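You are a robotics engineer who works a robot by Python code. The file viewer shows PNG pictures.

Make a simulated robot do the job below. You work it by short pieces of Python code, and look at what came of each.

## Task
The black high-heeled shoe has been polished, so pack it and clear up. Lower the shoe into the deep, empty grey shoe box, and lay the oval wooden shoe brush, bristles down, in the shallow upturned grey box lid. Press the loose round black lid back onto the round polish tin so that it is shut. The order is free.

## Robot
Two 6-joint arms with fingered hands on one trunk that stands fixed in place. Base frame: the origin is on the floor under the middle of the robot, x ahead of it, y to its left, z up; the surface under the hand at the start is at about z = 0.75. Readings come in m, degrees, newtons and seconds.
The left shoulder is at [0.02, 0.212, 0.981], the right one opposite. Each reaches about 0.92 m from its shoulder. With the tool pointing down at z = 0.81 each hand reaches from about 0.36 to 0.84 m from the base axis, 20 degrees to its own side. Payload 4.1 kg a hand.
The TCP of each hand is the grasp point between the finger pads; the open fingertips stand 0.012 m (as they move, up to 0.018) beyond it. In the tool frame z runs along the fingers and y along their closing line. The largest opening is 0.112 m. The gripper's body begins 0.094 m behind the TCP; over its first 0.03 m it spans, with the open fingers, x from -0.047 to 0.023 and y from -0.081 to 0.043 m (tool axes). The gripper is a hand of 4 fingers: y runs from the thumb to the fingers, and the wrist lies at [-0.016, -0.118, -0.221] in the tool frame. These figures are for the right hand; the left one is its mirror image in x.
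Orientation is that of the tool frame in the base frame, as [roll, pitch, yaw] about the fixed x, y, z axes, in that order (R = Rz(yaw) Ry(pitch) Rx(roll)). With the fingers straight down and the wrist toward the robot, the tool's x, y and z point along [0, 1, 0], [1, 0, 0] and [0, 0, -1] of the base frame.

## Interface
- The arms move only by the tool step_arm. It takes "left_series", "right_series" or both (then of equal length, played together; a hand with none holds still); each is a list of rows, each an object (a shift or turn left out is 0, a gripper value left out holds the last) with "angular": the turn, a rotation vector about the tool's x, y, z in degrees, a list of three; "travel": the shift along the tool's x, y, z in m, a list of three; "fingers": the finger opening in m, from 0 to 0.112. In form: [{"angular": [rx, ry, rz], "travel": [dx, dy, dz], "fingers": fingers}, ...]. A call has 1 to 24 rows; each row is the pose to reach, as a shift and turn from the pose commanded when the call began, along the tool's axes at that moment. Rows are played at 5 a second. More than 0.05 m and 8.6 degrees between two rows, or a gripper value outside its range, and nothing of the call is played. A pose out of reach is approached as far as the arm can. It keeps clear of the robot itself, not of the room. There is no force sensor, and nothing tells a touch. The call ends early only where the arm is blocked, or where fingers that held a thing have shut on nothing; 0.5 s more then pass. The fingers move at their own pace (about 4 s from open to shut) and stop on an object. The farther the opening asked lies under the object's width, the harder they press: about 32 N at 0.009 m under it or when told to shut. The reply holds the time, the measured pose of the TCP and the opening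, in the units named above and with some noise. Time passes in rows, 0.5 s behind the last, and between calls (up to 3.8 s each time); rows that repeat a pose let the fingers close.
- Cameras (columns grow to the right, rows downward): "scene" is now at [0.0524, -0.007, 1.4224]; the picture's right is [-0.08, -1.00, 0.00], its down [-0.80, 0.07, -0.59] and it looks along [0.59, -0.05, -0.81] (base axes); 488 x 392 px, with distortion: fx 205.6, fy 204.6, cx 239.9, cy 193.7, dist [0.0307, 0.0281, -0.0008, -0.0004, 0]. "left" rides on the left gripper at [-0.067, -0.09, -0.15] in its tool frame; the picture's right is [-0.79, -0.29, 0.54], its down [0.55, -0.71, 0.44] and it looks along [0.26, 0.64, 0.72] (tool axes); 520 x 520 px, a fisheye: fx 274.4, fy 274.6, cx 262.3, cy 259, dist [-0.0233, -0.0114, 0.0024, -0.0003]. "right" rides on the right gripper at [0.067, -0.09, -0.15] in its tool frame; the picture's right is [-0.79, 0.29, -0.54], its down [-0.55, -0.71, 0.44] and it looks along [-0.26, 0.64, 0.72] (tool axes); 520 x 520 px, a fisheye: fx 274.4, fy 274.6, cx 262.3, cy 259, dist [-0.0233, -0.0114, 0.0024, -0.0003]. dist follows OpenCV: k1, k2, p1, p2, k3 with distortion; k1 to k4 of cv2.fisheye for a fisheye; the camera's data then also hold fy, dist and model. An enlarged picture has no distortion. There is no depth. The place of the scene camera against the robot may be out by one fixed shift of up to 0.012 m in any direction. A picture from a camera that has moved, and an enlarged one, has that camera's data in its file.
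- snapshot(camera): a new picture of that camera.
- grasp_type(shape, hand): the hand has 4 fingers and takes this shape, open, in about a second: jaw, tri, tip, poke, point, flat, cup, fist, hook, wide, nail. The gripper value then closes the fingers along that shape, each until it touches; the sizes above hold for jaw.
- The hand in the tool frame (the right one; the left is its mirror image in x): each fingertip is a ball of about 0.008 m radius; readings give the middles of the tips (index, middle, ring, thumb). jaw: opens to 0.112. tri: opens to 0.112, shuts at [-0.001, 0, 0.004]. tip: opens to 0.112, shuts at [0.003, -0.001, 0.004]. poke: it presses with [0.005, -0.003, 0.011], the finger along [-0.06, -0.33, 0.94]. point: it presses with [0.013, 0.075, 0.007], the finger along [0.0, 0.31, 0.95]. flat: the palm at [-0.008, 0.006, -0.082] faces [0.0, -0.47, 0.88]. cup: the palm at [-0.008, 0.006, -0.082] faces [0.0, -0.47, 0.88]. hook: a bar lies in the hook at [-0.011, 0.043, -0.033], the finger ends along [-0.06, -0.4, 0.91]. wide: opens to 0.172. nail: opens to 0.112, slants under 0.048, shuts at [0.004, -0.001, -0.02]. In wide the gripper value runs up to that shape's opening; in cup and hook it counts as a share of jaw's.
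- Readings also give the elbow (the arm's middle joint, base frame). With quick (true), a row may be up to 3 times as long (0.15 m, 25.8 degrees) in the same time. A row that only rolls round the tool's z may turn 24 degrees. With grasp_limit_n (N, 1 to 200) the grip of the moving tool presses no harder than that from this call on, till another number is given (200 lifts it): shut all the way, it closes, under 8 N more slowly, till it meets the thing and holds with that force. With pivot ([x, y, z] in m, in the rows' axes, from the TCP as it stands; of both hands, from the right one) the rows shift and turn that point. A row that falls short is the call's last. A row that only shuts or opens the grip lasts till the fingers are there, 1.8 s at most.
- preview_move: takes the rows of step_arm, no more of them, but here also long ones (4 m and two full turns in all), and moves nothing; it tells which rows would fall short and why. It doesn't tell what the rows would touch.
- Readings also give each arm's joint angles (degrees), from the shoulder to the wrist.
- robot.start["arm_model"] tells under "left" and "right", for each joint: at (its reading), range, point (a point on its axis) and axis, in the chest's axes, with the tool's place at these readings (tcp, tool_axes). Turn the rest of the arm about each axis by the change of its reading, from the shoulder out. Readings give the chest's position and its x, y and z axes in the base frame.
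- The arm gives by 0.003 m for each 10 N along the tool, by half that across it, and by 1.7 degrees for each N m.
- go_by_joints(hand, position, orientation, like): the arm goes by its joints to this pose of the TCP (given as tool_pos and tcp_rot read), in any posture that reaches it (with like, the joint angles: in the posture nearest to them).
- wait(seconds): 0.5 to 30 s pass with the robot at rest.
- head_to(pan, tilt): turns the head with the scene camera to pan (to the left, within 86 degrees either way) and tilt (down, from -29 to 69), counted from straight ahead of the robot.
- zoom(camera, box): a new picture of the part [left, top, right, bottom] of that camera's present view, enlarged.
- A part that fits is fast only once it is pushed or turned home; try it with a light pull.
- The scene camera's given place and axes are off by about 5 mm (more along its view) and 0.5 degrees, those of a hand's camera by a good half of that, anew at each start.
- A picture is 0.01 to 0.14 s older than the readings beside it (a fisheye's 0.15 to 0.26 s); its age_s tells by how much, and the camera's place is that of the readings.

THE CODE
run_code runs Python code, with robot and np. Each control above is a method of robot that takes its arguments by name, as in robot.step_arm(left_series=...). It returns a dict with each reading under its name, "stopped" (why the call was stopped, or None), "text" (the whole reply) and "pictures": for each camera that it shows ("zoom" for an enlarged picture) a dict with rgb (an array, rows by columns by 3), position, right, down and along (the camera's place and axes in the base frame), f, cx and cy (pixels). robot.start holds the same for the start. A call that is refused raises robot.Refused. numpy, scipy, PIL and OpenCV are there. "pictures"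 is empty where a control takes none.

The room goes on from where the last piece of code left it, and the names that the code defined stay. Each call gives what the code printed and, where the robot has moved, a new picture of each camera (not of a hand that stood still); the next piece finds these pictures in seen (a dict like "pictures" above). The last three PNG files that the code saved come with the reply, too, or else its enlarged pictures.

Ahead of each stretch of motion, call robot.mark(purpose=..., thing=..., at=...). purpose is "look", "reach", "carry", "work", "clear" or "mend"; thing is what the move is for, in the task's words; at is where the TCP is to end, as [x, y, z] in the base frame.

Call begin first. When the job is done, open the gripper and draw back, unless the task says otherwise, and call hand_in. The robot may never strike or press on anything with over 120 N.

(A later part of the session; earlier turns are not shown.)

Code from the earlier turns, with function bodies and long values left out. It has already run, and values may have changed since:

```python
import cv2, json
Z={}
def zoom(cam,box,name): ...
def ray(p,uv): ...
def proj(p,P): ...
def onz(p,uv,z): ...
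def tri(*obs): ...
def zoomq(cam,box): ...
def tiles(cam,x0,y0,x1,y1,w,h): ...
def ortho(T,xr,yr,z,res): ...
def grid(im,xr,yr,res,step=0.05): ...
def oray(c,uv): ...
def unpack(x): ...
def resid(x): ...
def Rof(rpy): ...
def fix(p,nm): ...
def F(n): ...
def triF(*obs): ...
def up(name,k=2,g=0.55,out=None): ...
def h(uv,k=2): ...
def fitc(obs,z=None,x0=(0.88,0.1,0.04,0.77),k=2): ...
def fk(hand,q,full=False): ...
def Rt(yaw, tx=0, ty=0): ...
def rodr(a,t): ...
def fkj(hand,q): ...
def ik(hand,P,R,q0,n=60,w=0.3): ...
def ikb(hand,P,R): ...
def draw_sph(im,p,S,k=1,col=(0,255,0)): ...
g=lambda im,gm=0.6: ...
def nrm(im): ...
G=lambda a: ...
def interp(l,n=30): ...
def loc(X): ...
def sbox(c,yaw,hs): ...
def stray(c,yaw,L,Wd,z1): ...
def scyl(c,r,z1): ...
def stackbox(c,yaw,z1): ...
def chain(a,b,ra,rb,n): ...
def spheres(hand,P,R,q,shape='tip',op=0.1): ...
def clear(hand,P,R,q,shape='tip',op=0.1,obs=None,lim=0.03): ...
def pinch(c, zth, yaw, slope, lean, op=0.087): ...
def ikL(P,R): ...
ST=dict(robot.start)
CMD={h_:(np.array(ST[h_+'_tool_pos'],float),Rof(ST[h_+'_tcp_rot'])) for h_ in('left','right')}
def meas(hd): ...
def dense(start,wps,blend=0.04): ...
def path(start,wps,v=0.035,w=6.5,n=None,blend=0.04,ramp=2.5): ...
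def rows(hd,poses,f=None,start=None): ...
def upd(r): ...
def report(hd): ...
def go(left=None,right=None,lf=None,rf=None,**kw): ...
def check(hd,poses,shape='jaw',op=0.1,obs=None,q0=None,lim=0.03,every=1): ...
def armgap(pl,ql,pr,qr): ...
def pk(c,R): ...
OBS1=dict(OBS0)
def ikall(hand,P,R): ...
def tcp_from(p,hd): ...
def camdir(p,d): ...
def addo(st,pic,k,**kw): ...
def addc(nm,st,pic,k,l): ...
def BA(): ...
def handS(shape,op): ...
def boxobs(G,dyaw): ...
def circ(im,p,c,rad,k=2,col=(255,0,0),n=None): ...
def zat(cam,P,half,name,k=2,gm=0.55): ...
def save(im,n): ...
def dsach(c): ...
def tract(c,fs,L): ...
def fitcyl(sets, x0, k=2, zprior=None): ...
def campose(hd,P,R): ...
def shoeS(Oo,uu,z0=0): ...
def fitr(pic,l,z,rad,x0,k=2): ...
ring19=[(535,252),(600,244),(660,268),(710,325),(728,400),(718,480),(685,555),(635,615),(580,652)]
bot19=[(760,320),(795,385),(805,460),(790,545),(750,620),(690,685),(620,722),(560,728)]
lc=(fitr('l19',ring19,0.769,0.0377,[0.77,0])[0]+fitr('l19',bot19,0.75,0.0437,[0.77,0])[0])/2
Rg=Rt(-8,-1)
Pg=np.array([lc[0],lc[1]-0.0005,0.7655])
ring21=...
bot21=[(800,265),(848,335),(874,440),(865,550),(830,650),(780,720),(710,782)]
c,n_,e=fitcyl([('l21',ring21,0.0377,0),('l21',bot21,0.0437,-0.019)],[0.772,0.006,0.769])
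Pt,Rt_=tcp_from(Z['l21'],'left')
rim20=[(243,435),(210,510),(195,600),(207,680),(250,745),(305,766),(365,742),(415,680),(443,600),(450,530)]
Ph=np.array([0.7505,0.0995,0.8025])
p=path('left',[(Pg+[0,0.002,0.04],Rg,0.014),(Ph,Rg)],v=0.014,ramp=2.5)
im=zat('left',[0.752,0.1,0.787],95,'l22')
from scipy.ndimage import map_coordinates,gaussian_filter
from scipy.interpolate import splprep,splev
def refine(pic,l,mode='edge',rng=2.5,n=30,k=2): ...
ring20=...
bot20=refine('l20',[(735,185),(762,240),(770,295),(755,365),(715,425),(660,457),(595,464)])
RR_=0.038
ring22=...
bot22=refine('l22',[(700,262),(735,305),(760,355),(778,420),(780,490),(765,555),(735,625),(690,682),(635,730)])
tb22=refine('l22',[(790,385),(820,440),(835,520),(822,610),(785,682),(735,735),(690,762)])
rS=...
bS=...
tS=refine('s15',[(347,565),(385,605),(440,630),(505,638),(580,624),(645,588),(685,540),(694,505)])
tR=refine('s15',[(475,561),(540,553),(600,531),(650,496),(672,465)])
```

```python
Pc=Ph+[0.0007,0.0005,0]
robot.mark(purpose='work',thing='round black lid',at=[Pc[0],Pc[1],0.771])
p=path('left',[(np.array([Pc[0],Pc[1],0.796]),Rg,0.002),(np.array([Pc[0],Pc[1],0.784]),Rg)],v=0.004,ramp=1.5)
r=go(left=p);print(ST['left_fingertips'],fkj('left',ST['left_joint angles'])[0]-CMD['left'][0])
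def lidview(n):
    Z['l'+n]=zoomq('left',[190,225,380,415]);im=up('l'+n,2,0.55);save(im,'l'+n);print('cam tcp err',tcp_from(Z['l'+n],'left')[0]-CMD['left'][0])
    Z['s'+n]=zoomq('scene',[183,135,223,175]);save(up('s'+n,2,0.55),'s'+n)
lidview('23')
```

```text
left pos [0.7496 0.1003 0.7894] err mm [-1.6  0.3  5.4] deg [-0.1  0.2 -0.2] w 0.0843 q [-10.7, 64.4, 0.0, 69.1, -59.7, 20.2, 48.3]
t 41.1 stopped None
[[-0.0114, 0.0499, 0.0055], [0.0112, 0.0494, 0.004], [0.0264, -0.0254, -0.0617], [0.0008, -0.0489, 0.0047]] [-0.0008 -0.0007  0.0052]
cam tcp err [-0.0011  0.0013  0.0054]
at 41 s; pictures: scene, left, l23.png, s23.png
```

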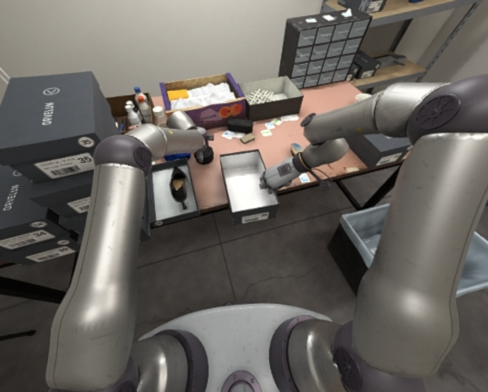

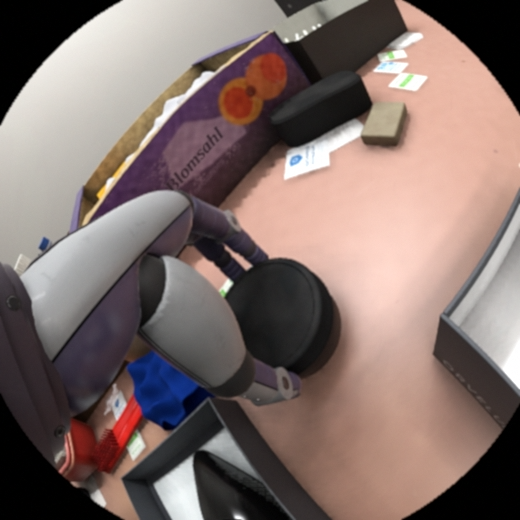

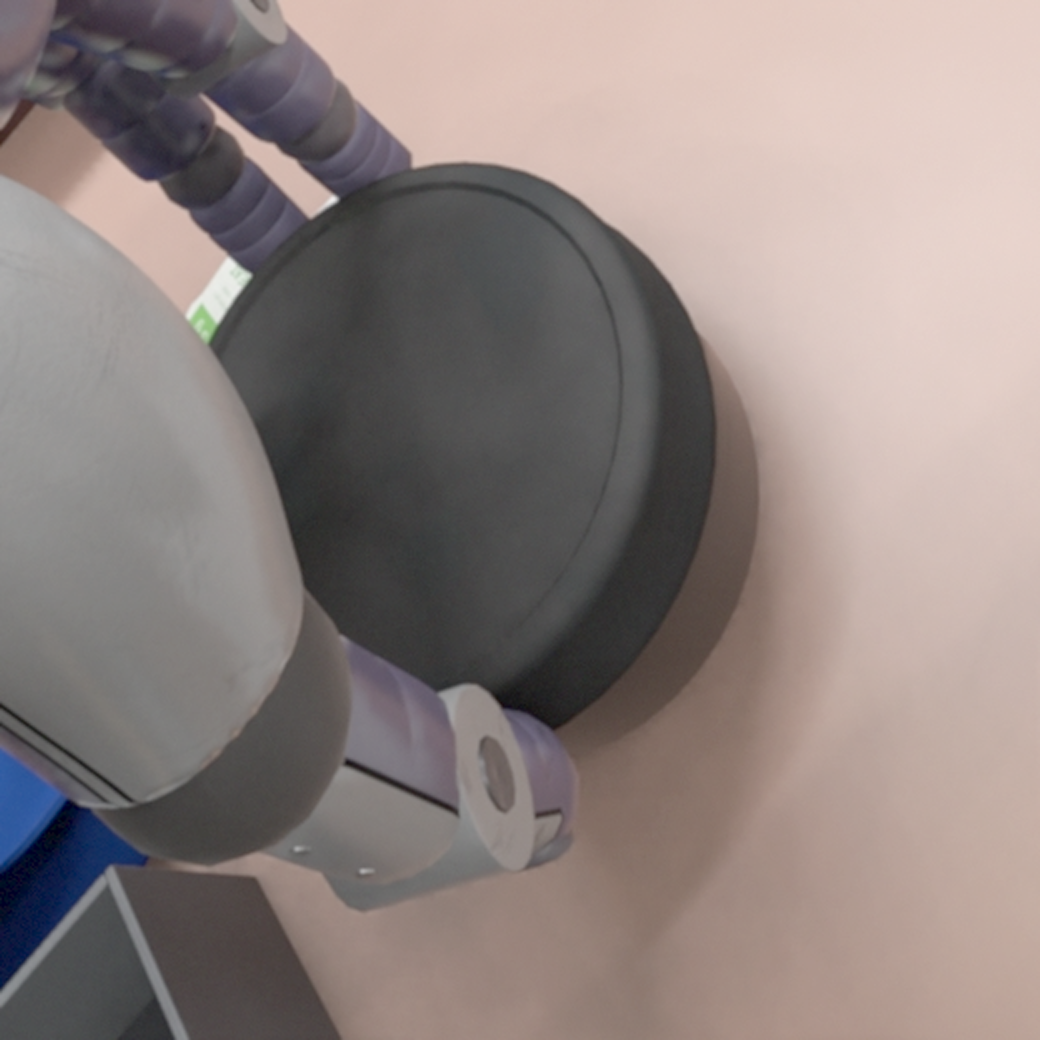

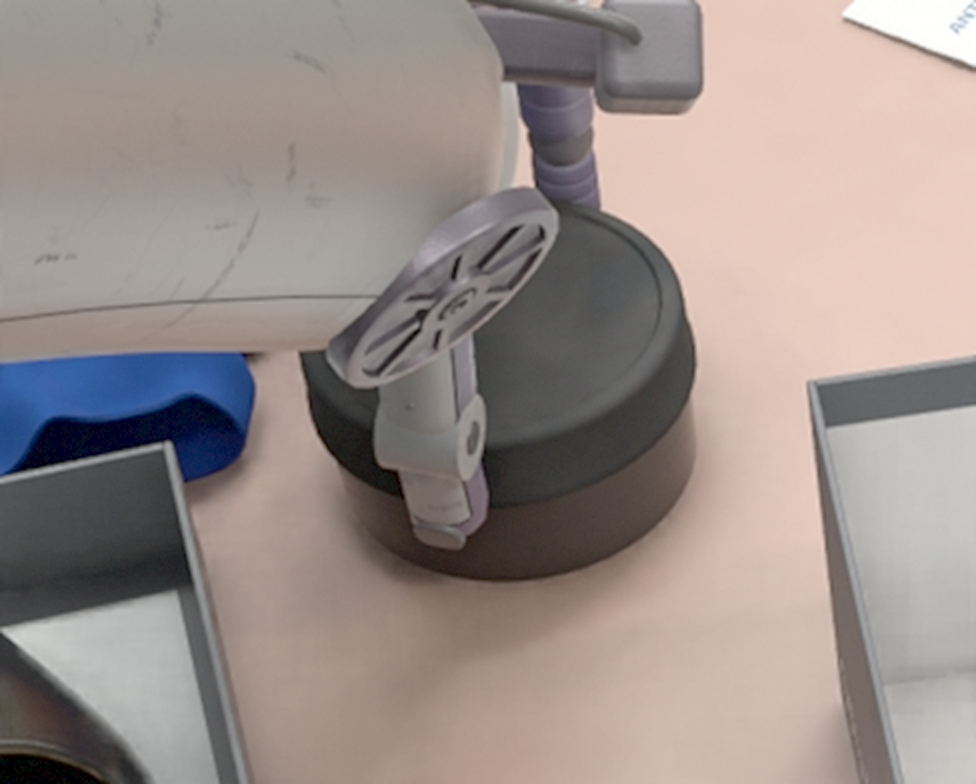

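```python
ring23=refine('l23',[(225,352),(262,290),(325,224),(385,193),(445,185),(510,200),(565,242),(605,310),(622,390),(614,470),(588,545),(550,603),(520,635)],'dark')
bot23=refine('l23',[(630,242),(668,285),(697,335),(713,400),(714,470),(697,550),(665,620),(620,680),(570,720)])
tb23=refine('l23',[(722,365),(748,425),(759,495),(748,575),(715,650),(668,708),(620,740)])
print('l23 lid',fitcyl([('l23',ring23,0.0384,0),('l23',bot23,0.0443,-0.019)],[0.752,0.1,0.792]))
for z in(0.773,0.7745): print(z,'lid bot',fitr('l23',bot23,z,0.0443,[0.75,0.1]),'ring',fitr('l23',ring23,z+0.019,0.0384,[0.75,0.1]))
print('l23 tin',fitr('l23',tb23,0.75,0.0412,[0.75,0.1]),fitc([('l23',tb23)],z=0.75,x0=(0.75,0.1,0.04,0.77)))
bS=refine('s23',[(307,400),(317,432),(335,458)],n=8)+refine('s23',[(355,475),(378,490),(398,498)],n=8)+refine('s23',[(492,506),(545,499),(605,478),(652,445),(680,410)])+refine('s23',[(690,390),(696,360),(693,335)],n=6)
tS=refine('s23',[(348,505),(380,541),(415,561)],n=8)+refine('s23',[(450,574),(505,579),(580,565),(645,529),(685,483),(696,447)])
for z in(0.773,0.7745): print(z,'s lid bottom',fitc([('s23',bS)],z=z,x0=(0.75,0.1,0.04,0.77)))
print('s tin',fitc([('s23',tS)],z=0.75,x0=(0.75,0.1,0.04,0.77)))
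```

```text
l23 lid (array([0.753 , 0.1005, 0.7912]), array([1.2, 1.3]), np.float64(0.0006))
0.773 lid bot (array([0.7528, 0.1002]), np.float64(0.0004)) ring (array([0.7519, 0.1006]), np.float64(0.0012))
0.7745 lid bot (array([0.7521, 0.1001]), np.float64(0.0003)) ring (array([0.7505, 0.1005]), np.float64(0.0015))
l23 tin (array([0.7508, 0.0997]), np.float64(0.0002)) (array([0.7514, 0.1001, 0.0418, 0.77  ]), np.float64(6.333776383706663e-05))
0.773 s lid bottom (array([0.7555, 0.0991, 0.0449, 0.77  ]), np.float64(0.0016295559067923127))
0.7745 s lid bottom (array([0.7539, 0.0989, 0.0448, 0.77  ]), np.float64(0.0016257466698623158))
s tin (array([0.7514, 0.0978, 0.0411, 0.77  ]), np.float64(0.00010287184654381165))
at 41 s; pictures: none, as the robot has not moved
```

```python
ps_=[zoomq('scene',[190,141,216,167]) for _ in range(4)]
Z['s24']=dict(ps_[0]);Z['s24']['rgb']=np.mean([p['rgb'] for p in ps_],0)
im=cv2.resize(np.clip((Z['s24']['rgb']/110.)**0.6*255,0,255).astype(np.uint8),None,fx=3,fy=3,interpolation=cv2.INTER_CUBIC)
print({k:v for k,v in ps_[0].items() if k!='rgb'})
circ(im,F('s24'),[0.7514,0.0978,0.75],0.0411,3);circ(im,F('s24'),[0.7514,0.0978,0.7755],0.0438,3,(0,255,0));circ(im,F('s24'),[0.7514,0.0978,0.7935],0.0378,3,(0,255,255))
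save(im,'a')
im=cv2.resize(np.clip((Z['s3']['rgb']/110.)**0.6*255,0,255).astype(np.uint8),None,fx=3,fy=3,interpolation=cv2.INTER_CUBIC)
circ(im,F('s3'),[0.8757,0.1649,0.7497],0.0438,3,(0,255,0));circ(im,F('s3'),[0.8757,0.1649,0.7677],0.0378,3,(0,255,255));save(im[380:900,100:800],'b')
```

```text
{'position': array([ 0.0521, -0.0071,  1.4224]), 'right': array([-0.0848, -0.9964,  0.    ]), 'down': array([-0.8027,  0.0683, -0.5924]), 'along': array([ 0.5903, -0.0502, -0.8057]), 'f': 3087.6, 'cx': 796.0, 'cy': 792.7, 'age_s': 0.047}
at 41 s; pictures: a.png, b.png
```

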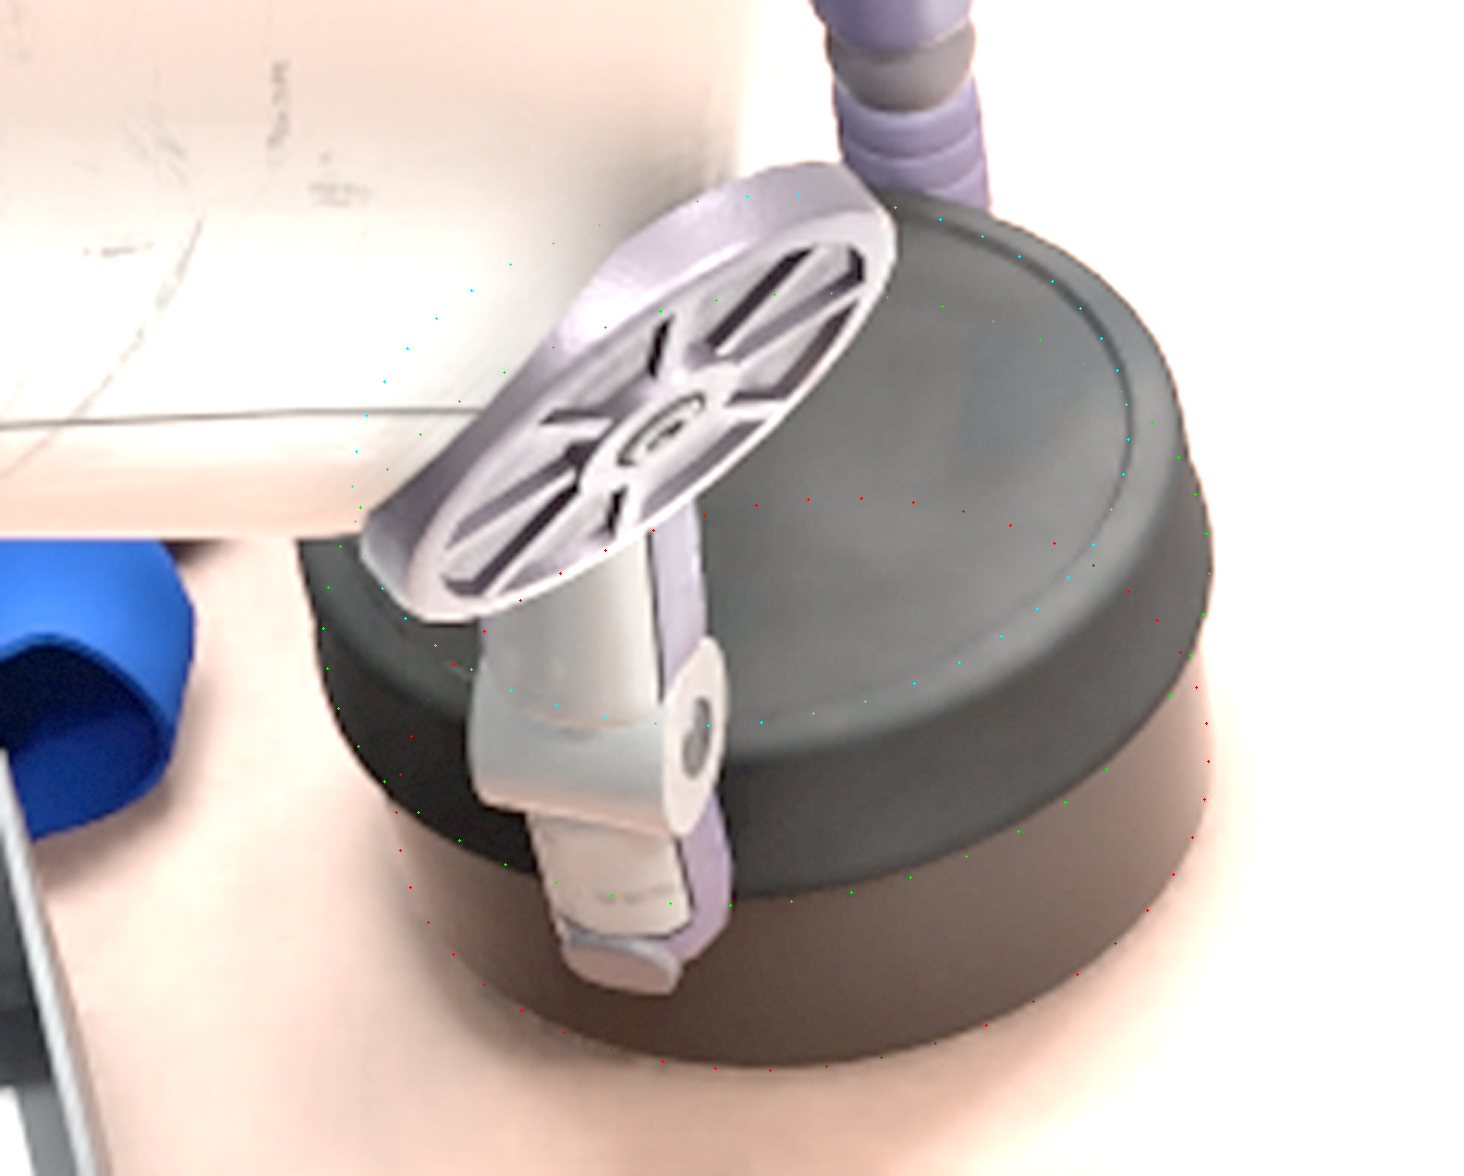

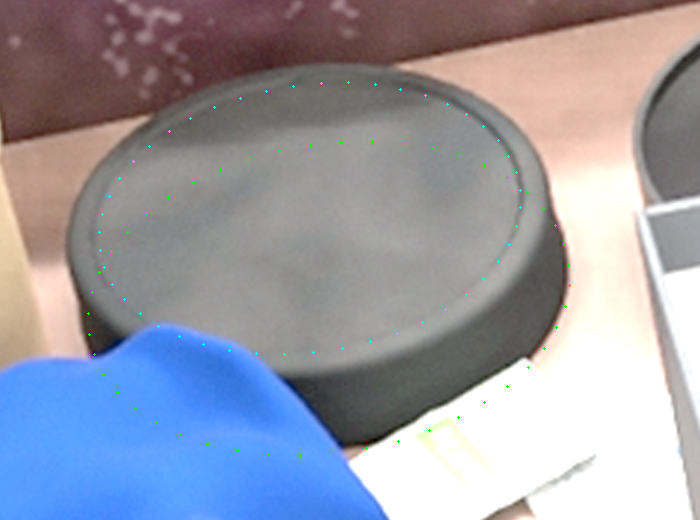

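```python
p=[(np.array([Pc[0]-0.0004,Pc[1]-0.0002,z]),Rg) for z in(0.7835,0.782,0.780,0.778,0.777)]
r=go(left=p,lf=0.07,grasp_limit_n=30);print(ST['left_fingertips'],fkj('left',ST['left_joint angles'])[0]-CMD['left'][0])
lidview('25')
```

```text
left pos [0.7502 0.0994 0.7817] err mm [-0.6 -0.4  4.7] deg [ 0.1 -0.  -0.1] w 0.0783 q [-10.1, 65.0, 0.0, 69.8, -63.6, 19.1, 51.7]
t 42.6 stopped None
[[-0.0114, 0.0499, 0.0055], [0.0113, 0.0477, 0.0037], [0.0283, -0.0239, -0.0636], [-0.0013, -0.0487, 0.0035]] [ 0.0007 -0.0003  0.004 ]
cam tcp err [0.0007 0.0009 0.0044]
at 43 s; pictures: scene, left, l25.png, s25.png
```

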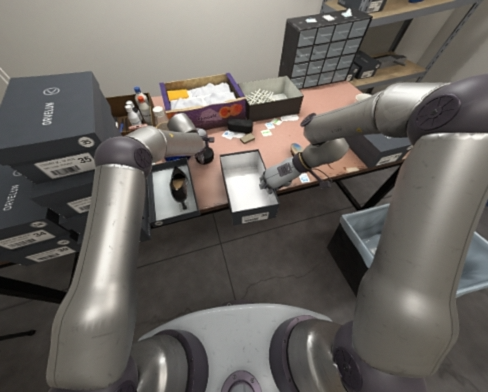

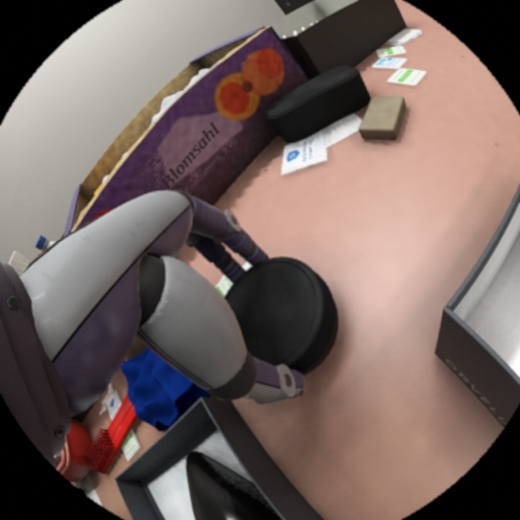

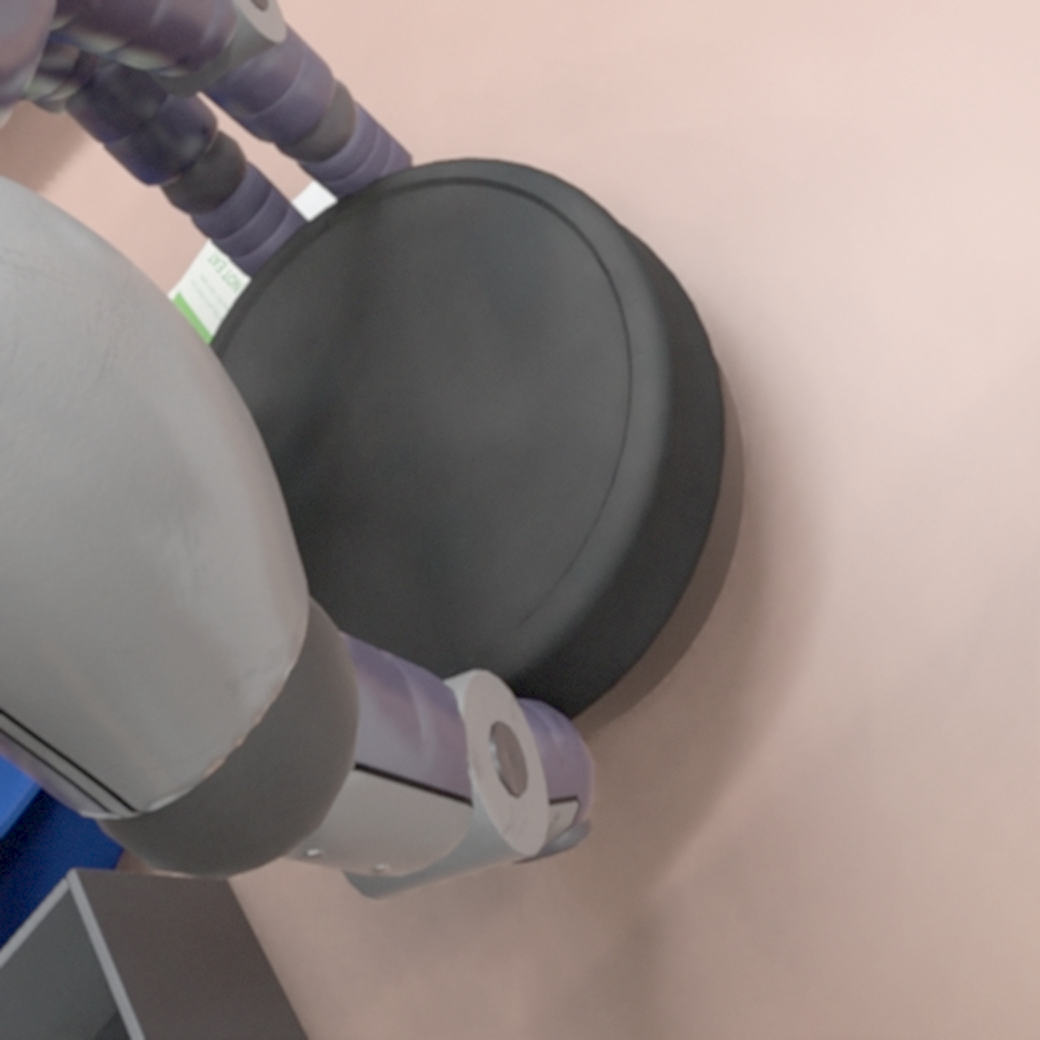

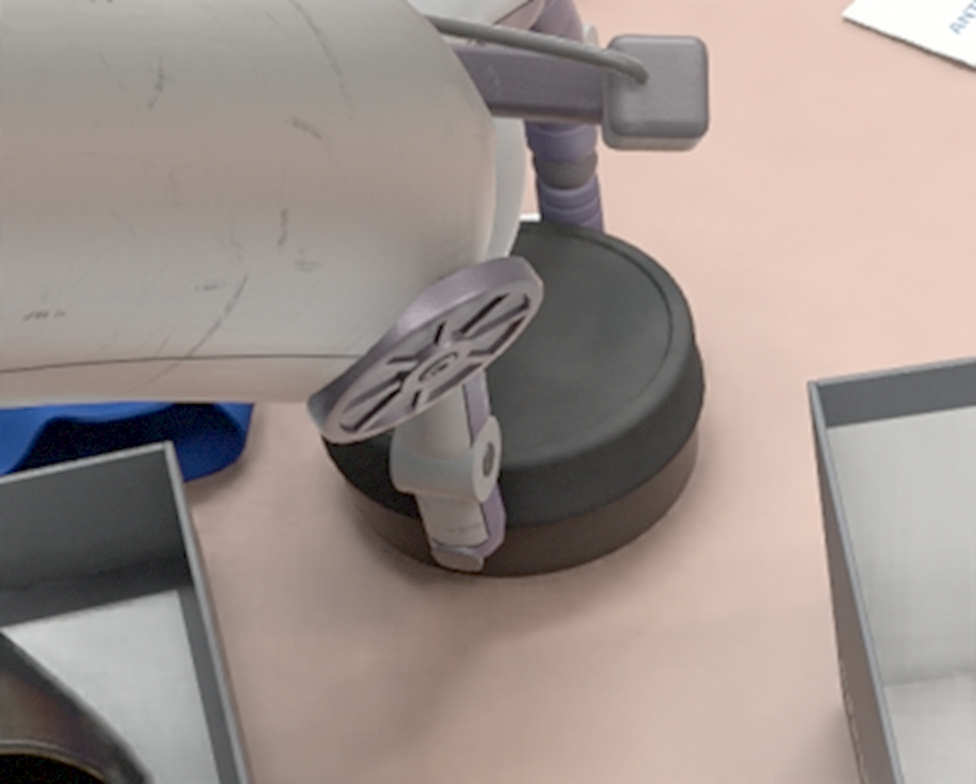

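```python
p=[(np.array([Pc[0]-0.0007,Pc[1]-0.0002,z]),Rg) for z in(0.775,0.772,0.769,0.766,0.764,0.763)]
r=go(left=p);print(ST['left_fingertips'],fkj('left',ST['left_joint angles'])[0]-CMD['left'][0])
lidview('26')
```

```text
left pos [0.7545 0.0988 0.7792] err mm [ 4.  -1.  16.2] deg [-0.2 -1.  -0.1] w 0.0777 q [-9.4, 65.3, 0.0, 70.6, -68.8, 17.6, 56.5]
t 44.1 stopped None
[[-0.0116, 0.0489, 0.0052], [0.0113, 0.0469, 0.0041], [0.0283, -0.0239, -0.0636], [0.0, -0.0496, 0.0035]] [ 0.0043 -0.0008  0.0143]
cam tcp err [ 0.0051 -0.0003  0.0159]
at 44 s; pictures: scene, left, l26.png, s26.png
```

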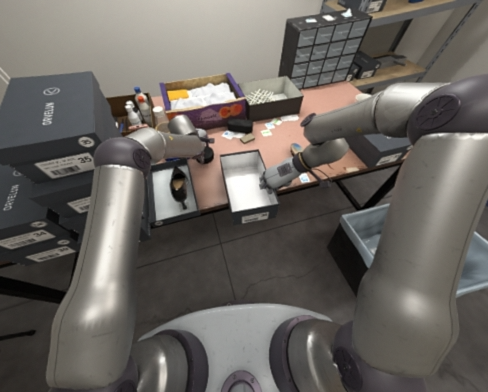

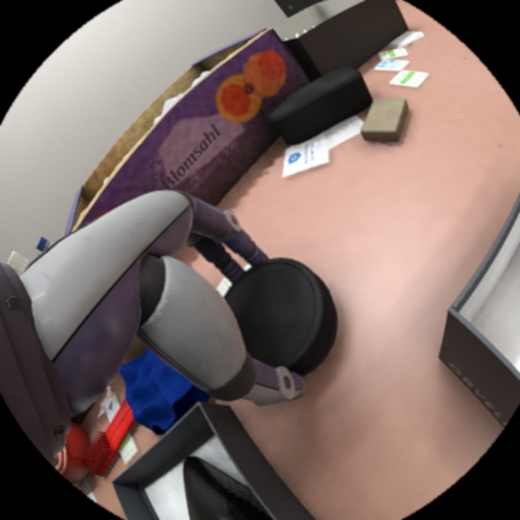

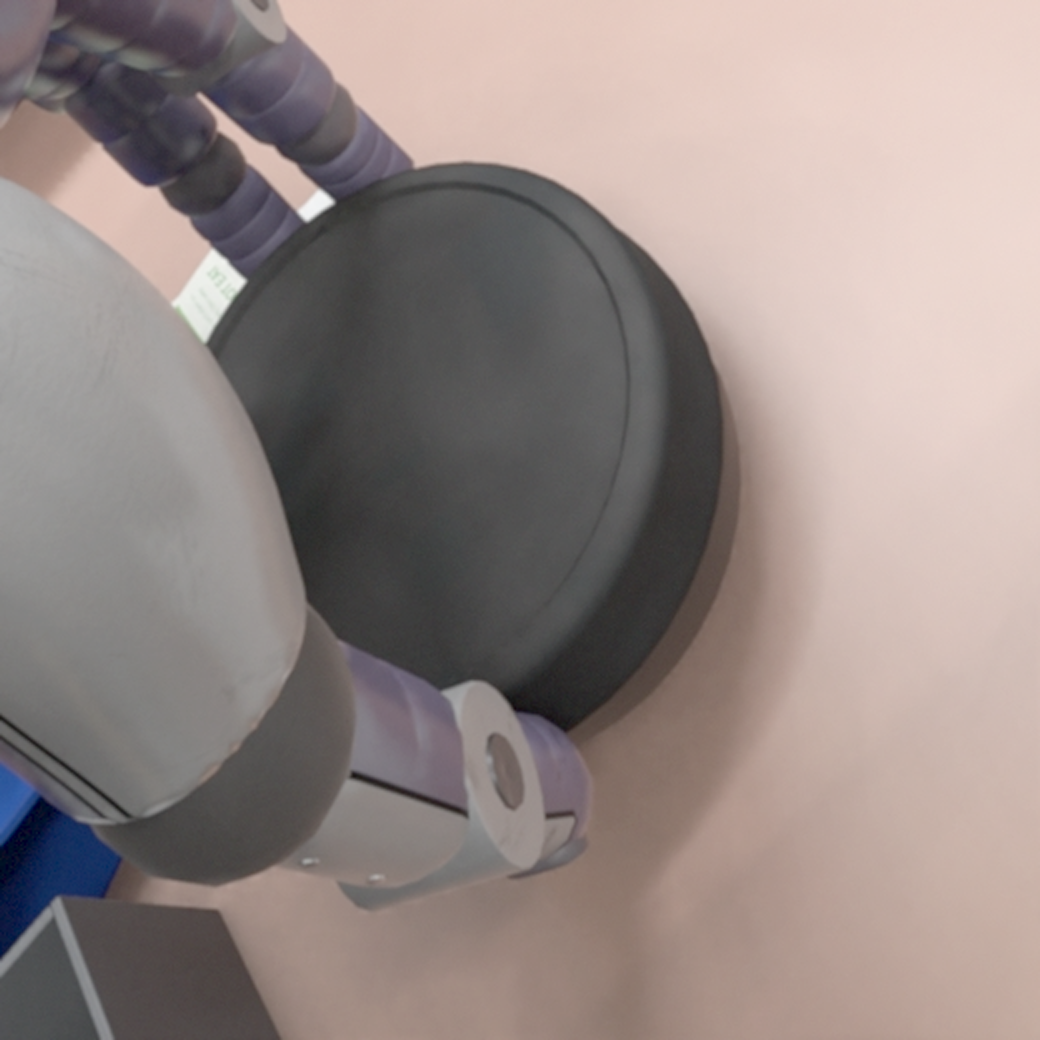

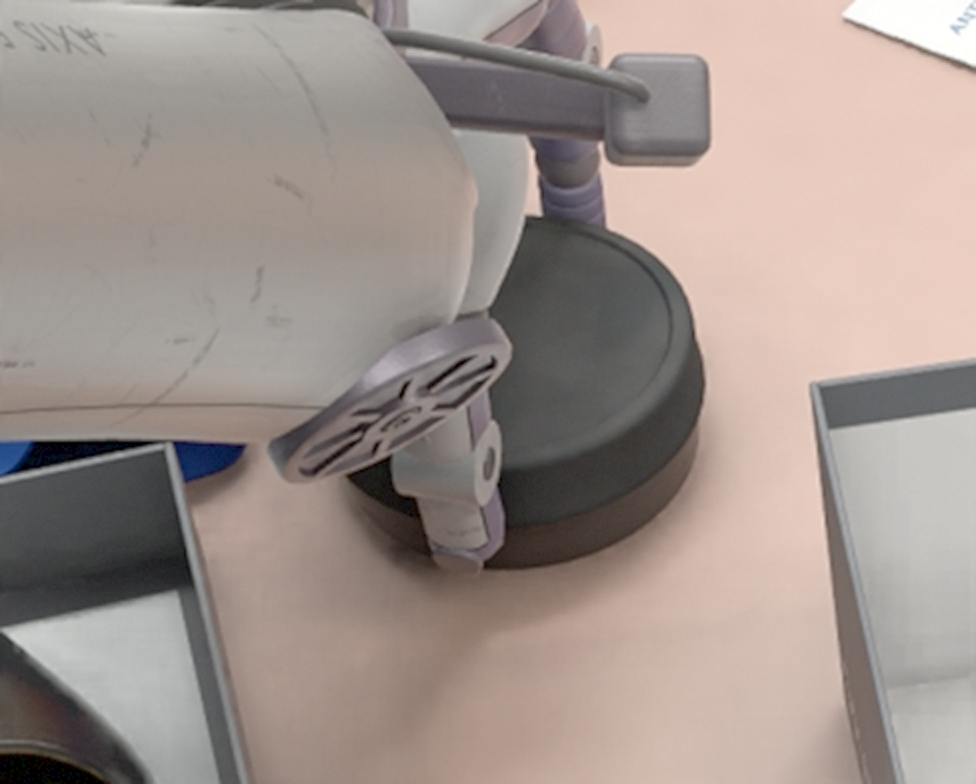

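```python
def edge_pts(pic,c,rad,angs,mode,n=None,rng=4,k=2):
    a=np.array([1,0,0.]);b=np.array([0,1,0.])
    if n is not None: b=np.cross(n,a);b/=np.linalg.norm(b);a=np.cross(b,n)
    th=np.radians(angs);uv=(proj(F(pic),np.array(c)+rad*(np.outer(np.cos(th),a)+np.outer(np.sin(th),b)))+.5)*k-.5
    return refine(pic,uv,mode,rng)
ring26=refine('l26',[(222,352),(260,290),(325,224),(385,194),(450,185),(515,199),(572,241),(612,308),(629,390),(621,470),(595,545),(556,604),(525,636)],'dark',4)
bot26=refine('l26',[(640,247),(677,290),(705,340),(720,405),(720,475),(703,555),(671,625),(625,685),(578,722)],rng=3)
tb26=refine('l26',[(730,405),(739,455),(736,520),(720,585),(690,645),(650,695),(605,727)],rng=3)
ring25=refine('l25',[(224,348),(262,286),(328,219),(390,189),(455,181),(520,195),(576,237),(615,303),(632,385),(624,465),(598,540),(558,598),(527,630)],'dark',4)
bot25=refine('l25',[(642,243),(680,286),(708,336),(723,400),(723,470),(706,548),(673,618),(627,677),(580,714)],rng=3)
tb25=refine('l25',[(733,400),(743,455),(741,520),(725,585),(695,645),(653,695),(608,728)],rng=3)
for n,a,b,c in(('l25',ring25,bot25,tb25),('l26',ring26,bot26,tb26)):
    print(n,fitcyl([(n,a,0.0384,0),(n,b,0.0443,-0.019)],[0.752,0.1,0.782]),fitcyl([(n,a,0.0384,0)],[0.752,0.1,0.782]),fitr(n,c,0.75,0.0418,[0.75,0.1]))
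ps_=[zoomq('scene',[190,141,216,167]) for _ in range(3)]
Z['s27']=dict(ps_[0]);Z['s27']['rgb']=np.mean([p['rgb'] for p in ps_],0)
tS=refine('s26',[(357,508),(385,537),(420,556)],n=8)+refine('s26',[(490,569),(520,569),(585,555),(645,520),(685,475),(697,440)])
tc=fitr('s26',tS,0.75,0.0411,[0.75,0.1]);print(tc);tc=tc[0]
im=cv2.resize(np.clip((Z['s27']['rgb']/110.)**0.6*255,0,255).astype(np.uint8),None,fx=3,fy=3,interpolation=cv2.INTER_CUBIC)
circ(im,F('s27'),[*tc,0.75],0.0411,3);circ(im,F('s27'),[*tc,0.7635],0.0438,3,(0,255,0));circ(im,F('s27'),[*tc,0.7815],0.0378,3,(0,255,255));save(im,'a')
```

```text
l25 (array([0.7541, 0.0983, 0.7838]), array([1. , 0.5]), np.float64(0.0013)) (array([0.7553, 0.0985, 0.7822]), array([0.5, 0.1]), np.float64(0.0013)) (array([0.753 , 0.0989]), np.float64(0.0))
l26 (array([0.7567, 0.0978, 0.7829]), array([0.2, 0.4]), np.float64(0.0013)) (array([0.758 , 0.098 , 0.7813]), array([-0.3, -0. ]), np.float64(0.0013)) (array([0.7562, 0.0982]), np.float64(0.0))
(array([0.7551, 0.0974]), np.float64(0.0001))
at 44 s; pictures: a.png
```

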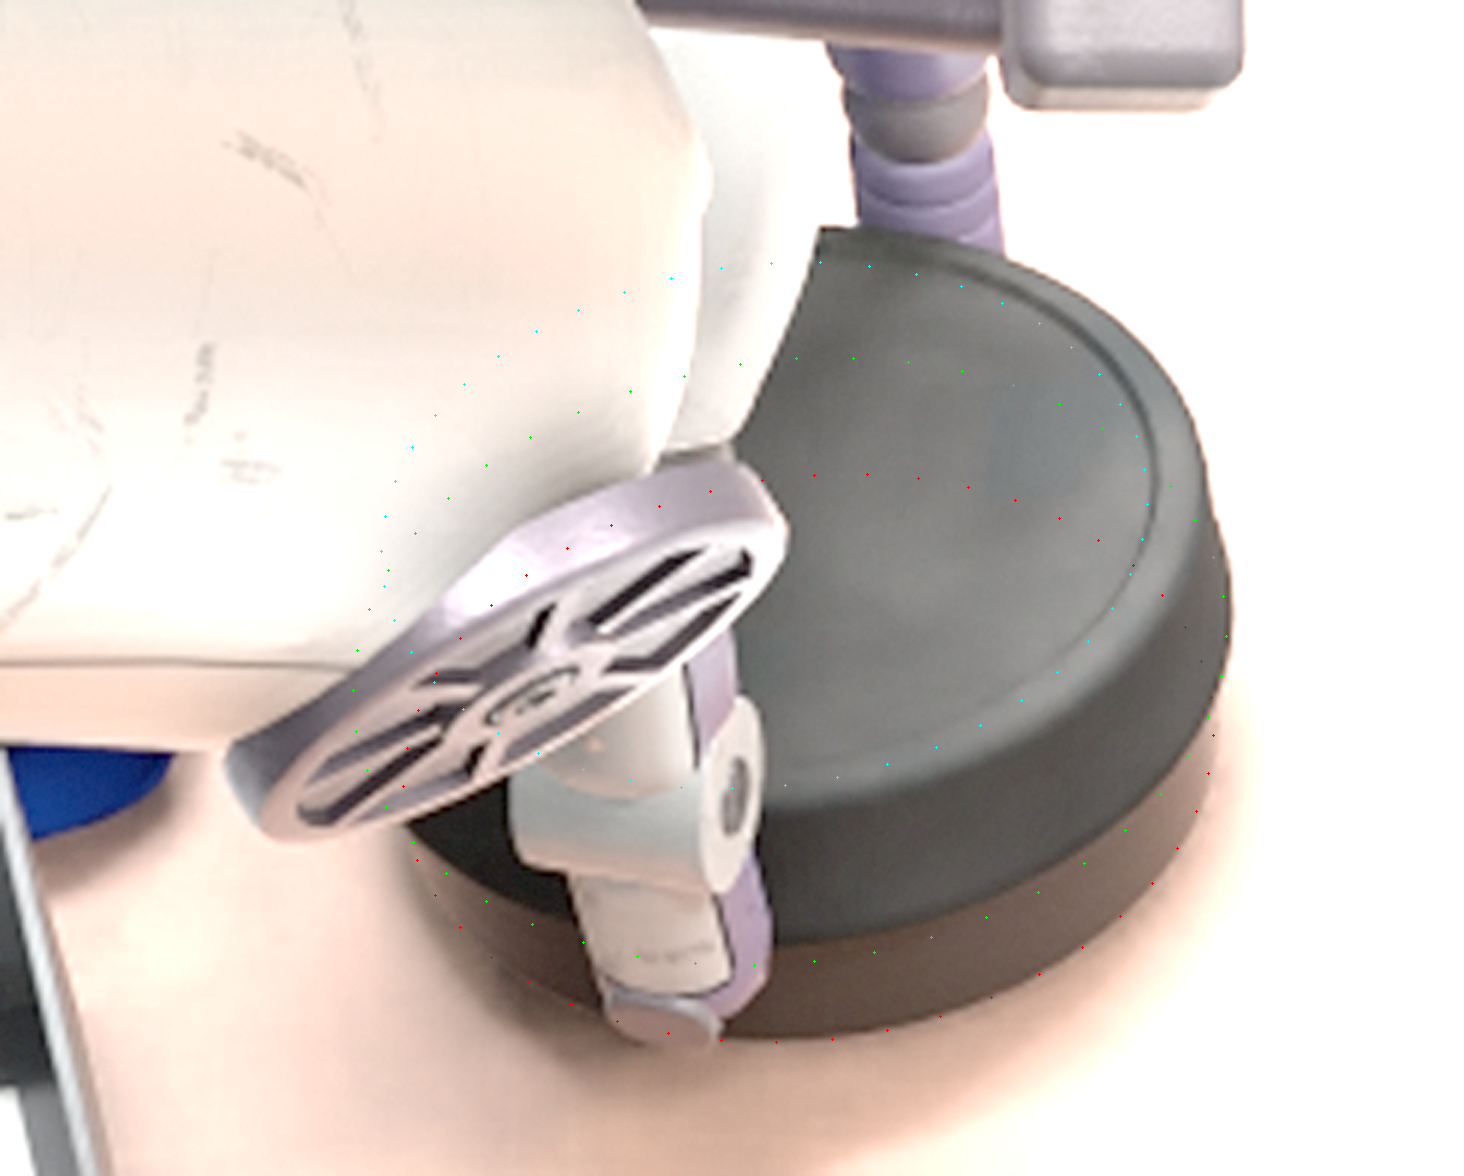

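```python
robot.mark(purpose='work',thing='round black lid',at=[0.754,0.098,0.793])
p=path('left',[(np.array([0.7535,0.0985,0.778]),Rg),(np.array([0.754,0.098,0.793]),Rg)],v=0.007,ramp=1.5)
r=go(left=p);print(ST['left_fingertips'],fkj('left',ST['left_joint angles'])[0]-CMD['left'][0])
lidview('28')
```

```text
left pos [0.7538 0.098  0.7944] err mm [-0.2  0.   1.4] deg [ 0.   0.1 -0. ] w 0.0776 q [-11.2, 64.7, 0.0, 67.4, -57.0, 21.2, 45.7]
t 45.6 stopped None
[[-0.0116, 0.0489, 0.0052], [0.0107, 0.0479, 0.0036], [0.0283, -0.0239, -0.0636], [0.0, -0.0496, 0.0035]] [-0.0008 -0.0006  0.0009]
cam tcp err [-0.0005 -0.0001  0.001 ]
at 46 s; pictures: scene, left, l28.png, s28.png
```

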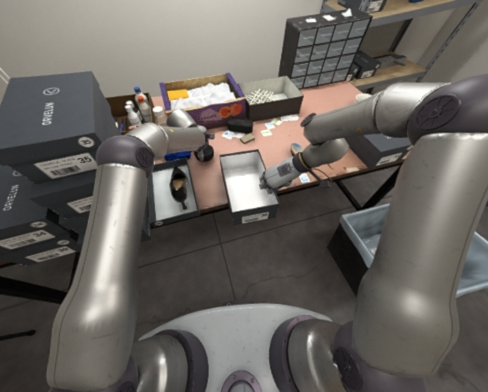

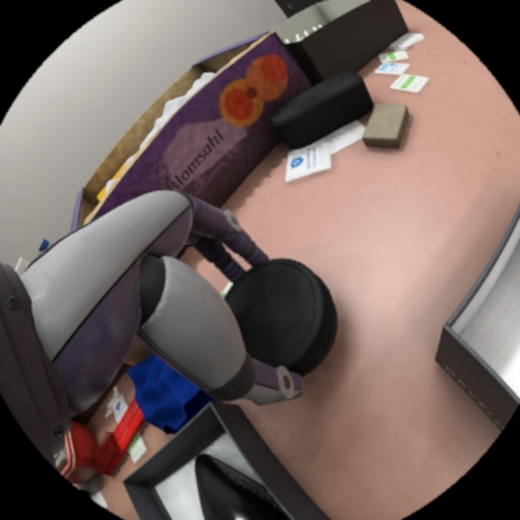

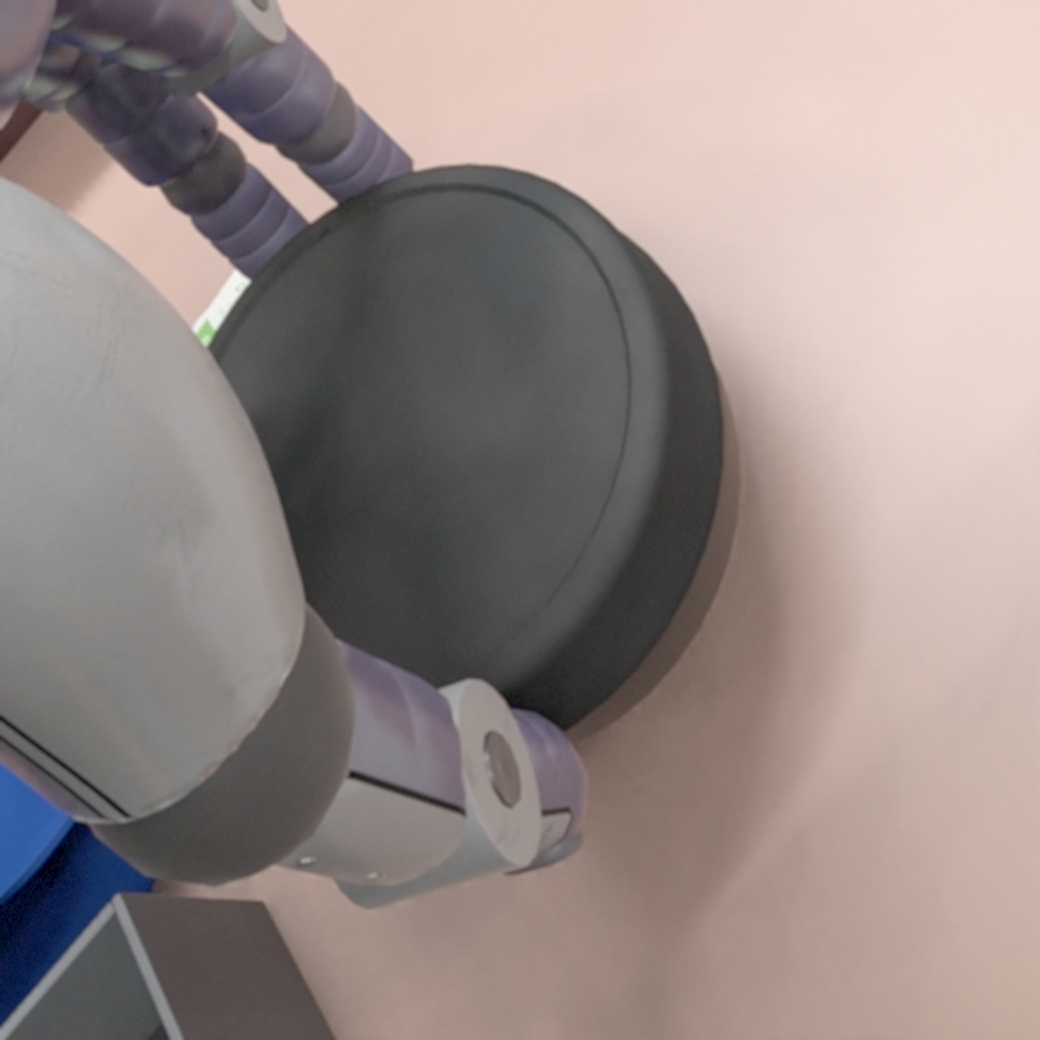

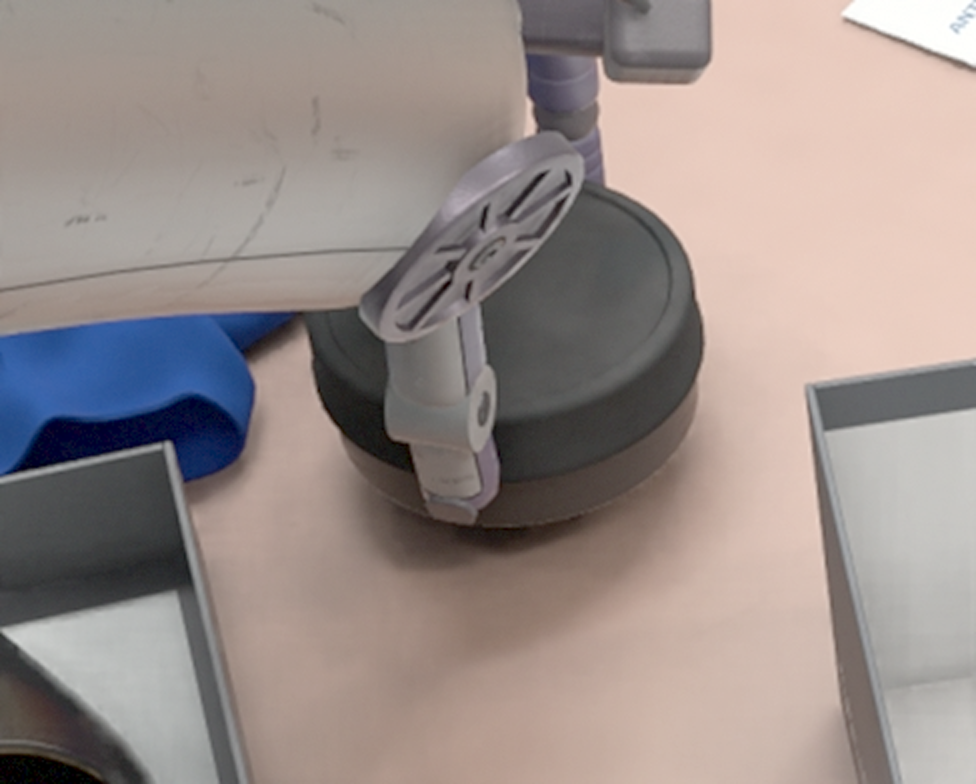

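```python
OBS1.pop('tin')
Rp=Rt(-8,-3);Pp=np.array([0.786,0.024,0.7785])
p=path('left',[(Pp+[0,0,0.012],Rp,0.008),(Pp,Rp)],v=0.014,ramp=3)
p2=path(p[-1],[(Pp+[-0.002,0,0.024],Rp,0.006),(np.array([0.765,0.022,0.816]),Rp)],v=0.012,ramp=2)
qs=check('left',p+p2,'tri',0.11,OBS1,None,0.03,every=2)
txt=robot.preview_move(left_series=rows('left',p+p2))['text'];print(txt[:100])
if txt.startswith('every row is in reach'):
    robot.mark(purpose='carry',thing='round polish tin',at=Pp.tolist())
    r=go(left=p+[p[-1]],lf=[None]*len(p)+[0.108])
    if ST['left_gripper_width']>0.098:
        robot.mark(purpose='reach',thing='round polish tin',at=[0.763,0.02,0.793])
        r=go(left=p2)
        upd(robot.grasp_type(shape='poke',hand='left'));print(ST['left_fingertips'])
    im=zat('left',[0.80,0.04,0.77],100,'l29');circ(im,F('l29'),[0.788,0.0225,0.7835],0.038);save(im,'l29')
```

```text
0 [0.755 0.096 0.793] [-11.  65.  67. -57.  21.  46.]  {}
2 [0.762 0.08  0.792] [-13.  67.  63. -55.  23.  44.]  {}
4 [0.772 0.057 0.792] [-15.  71.  56. -51.  26.  41.]  {}
6 [0.782 0.033 0.791] [-17.  76.  46. -46.  30.  36.]  {}
8 [0.786 0.024 0.781] [-17.  79.  41. -44.  31.  35.]  {}
10 [0.786 0.024 0.781] [-17.  79.  41. -44.  31.  35.]  {}
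12 [0.783 0.024 0.802] [-18.  77.  43. -44.  32.  35.]  {}
14 [0.767 0.022 0.814] [-18.  71.  55. -52.  28.  45.]  {'box': ('thumb', 22)}
15 [0.765 0.022 0.816] [-18.  70.  57. -54.  27.  46.]  {'box': ('thumb', 20)}
every row is in reach
left fingertips at the last pose, as now bent (base frame): [[0.812, 0.005, 0.
left pos [0.7853 0.0244 0.7797] err mm [-0.7  0.4  1.2] deg [-0.1 -0.1  0. ] w 0.1044 q [-17.0, 79.2, 0.0, 41.7, -44.7, 30.2, 35.3]
t 49.0 stopped None
left pos [0.7638 0.0229 0.8182] err mm [-1.2  0.9  2.2] deg [-0.1 -0.1  0. ] w 0.1044 q [-18.0, 69.4, 0.0, 58.1, -54.7, 26.6, 47.3]
t 50.7 stopped None
[[-0.0063, -0.0012, 0.0028], [0.0113, -0.0134, -0.0317], [0.0281, -0.017, -0.0354], [-0.016, 0.0015, -0.0394]]
at 52 s; pictures: scene, left, l29.png
```

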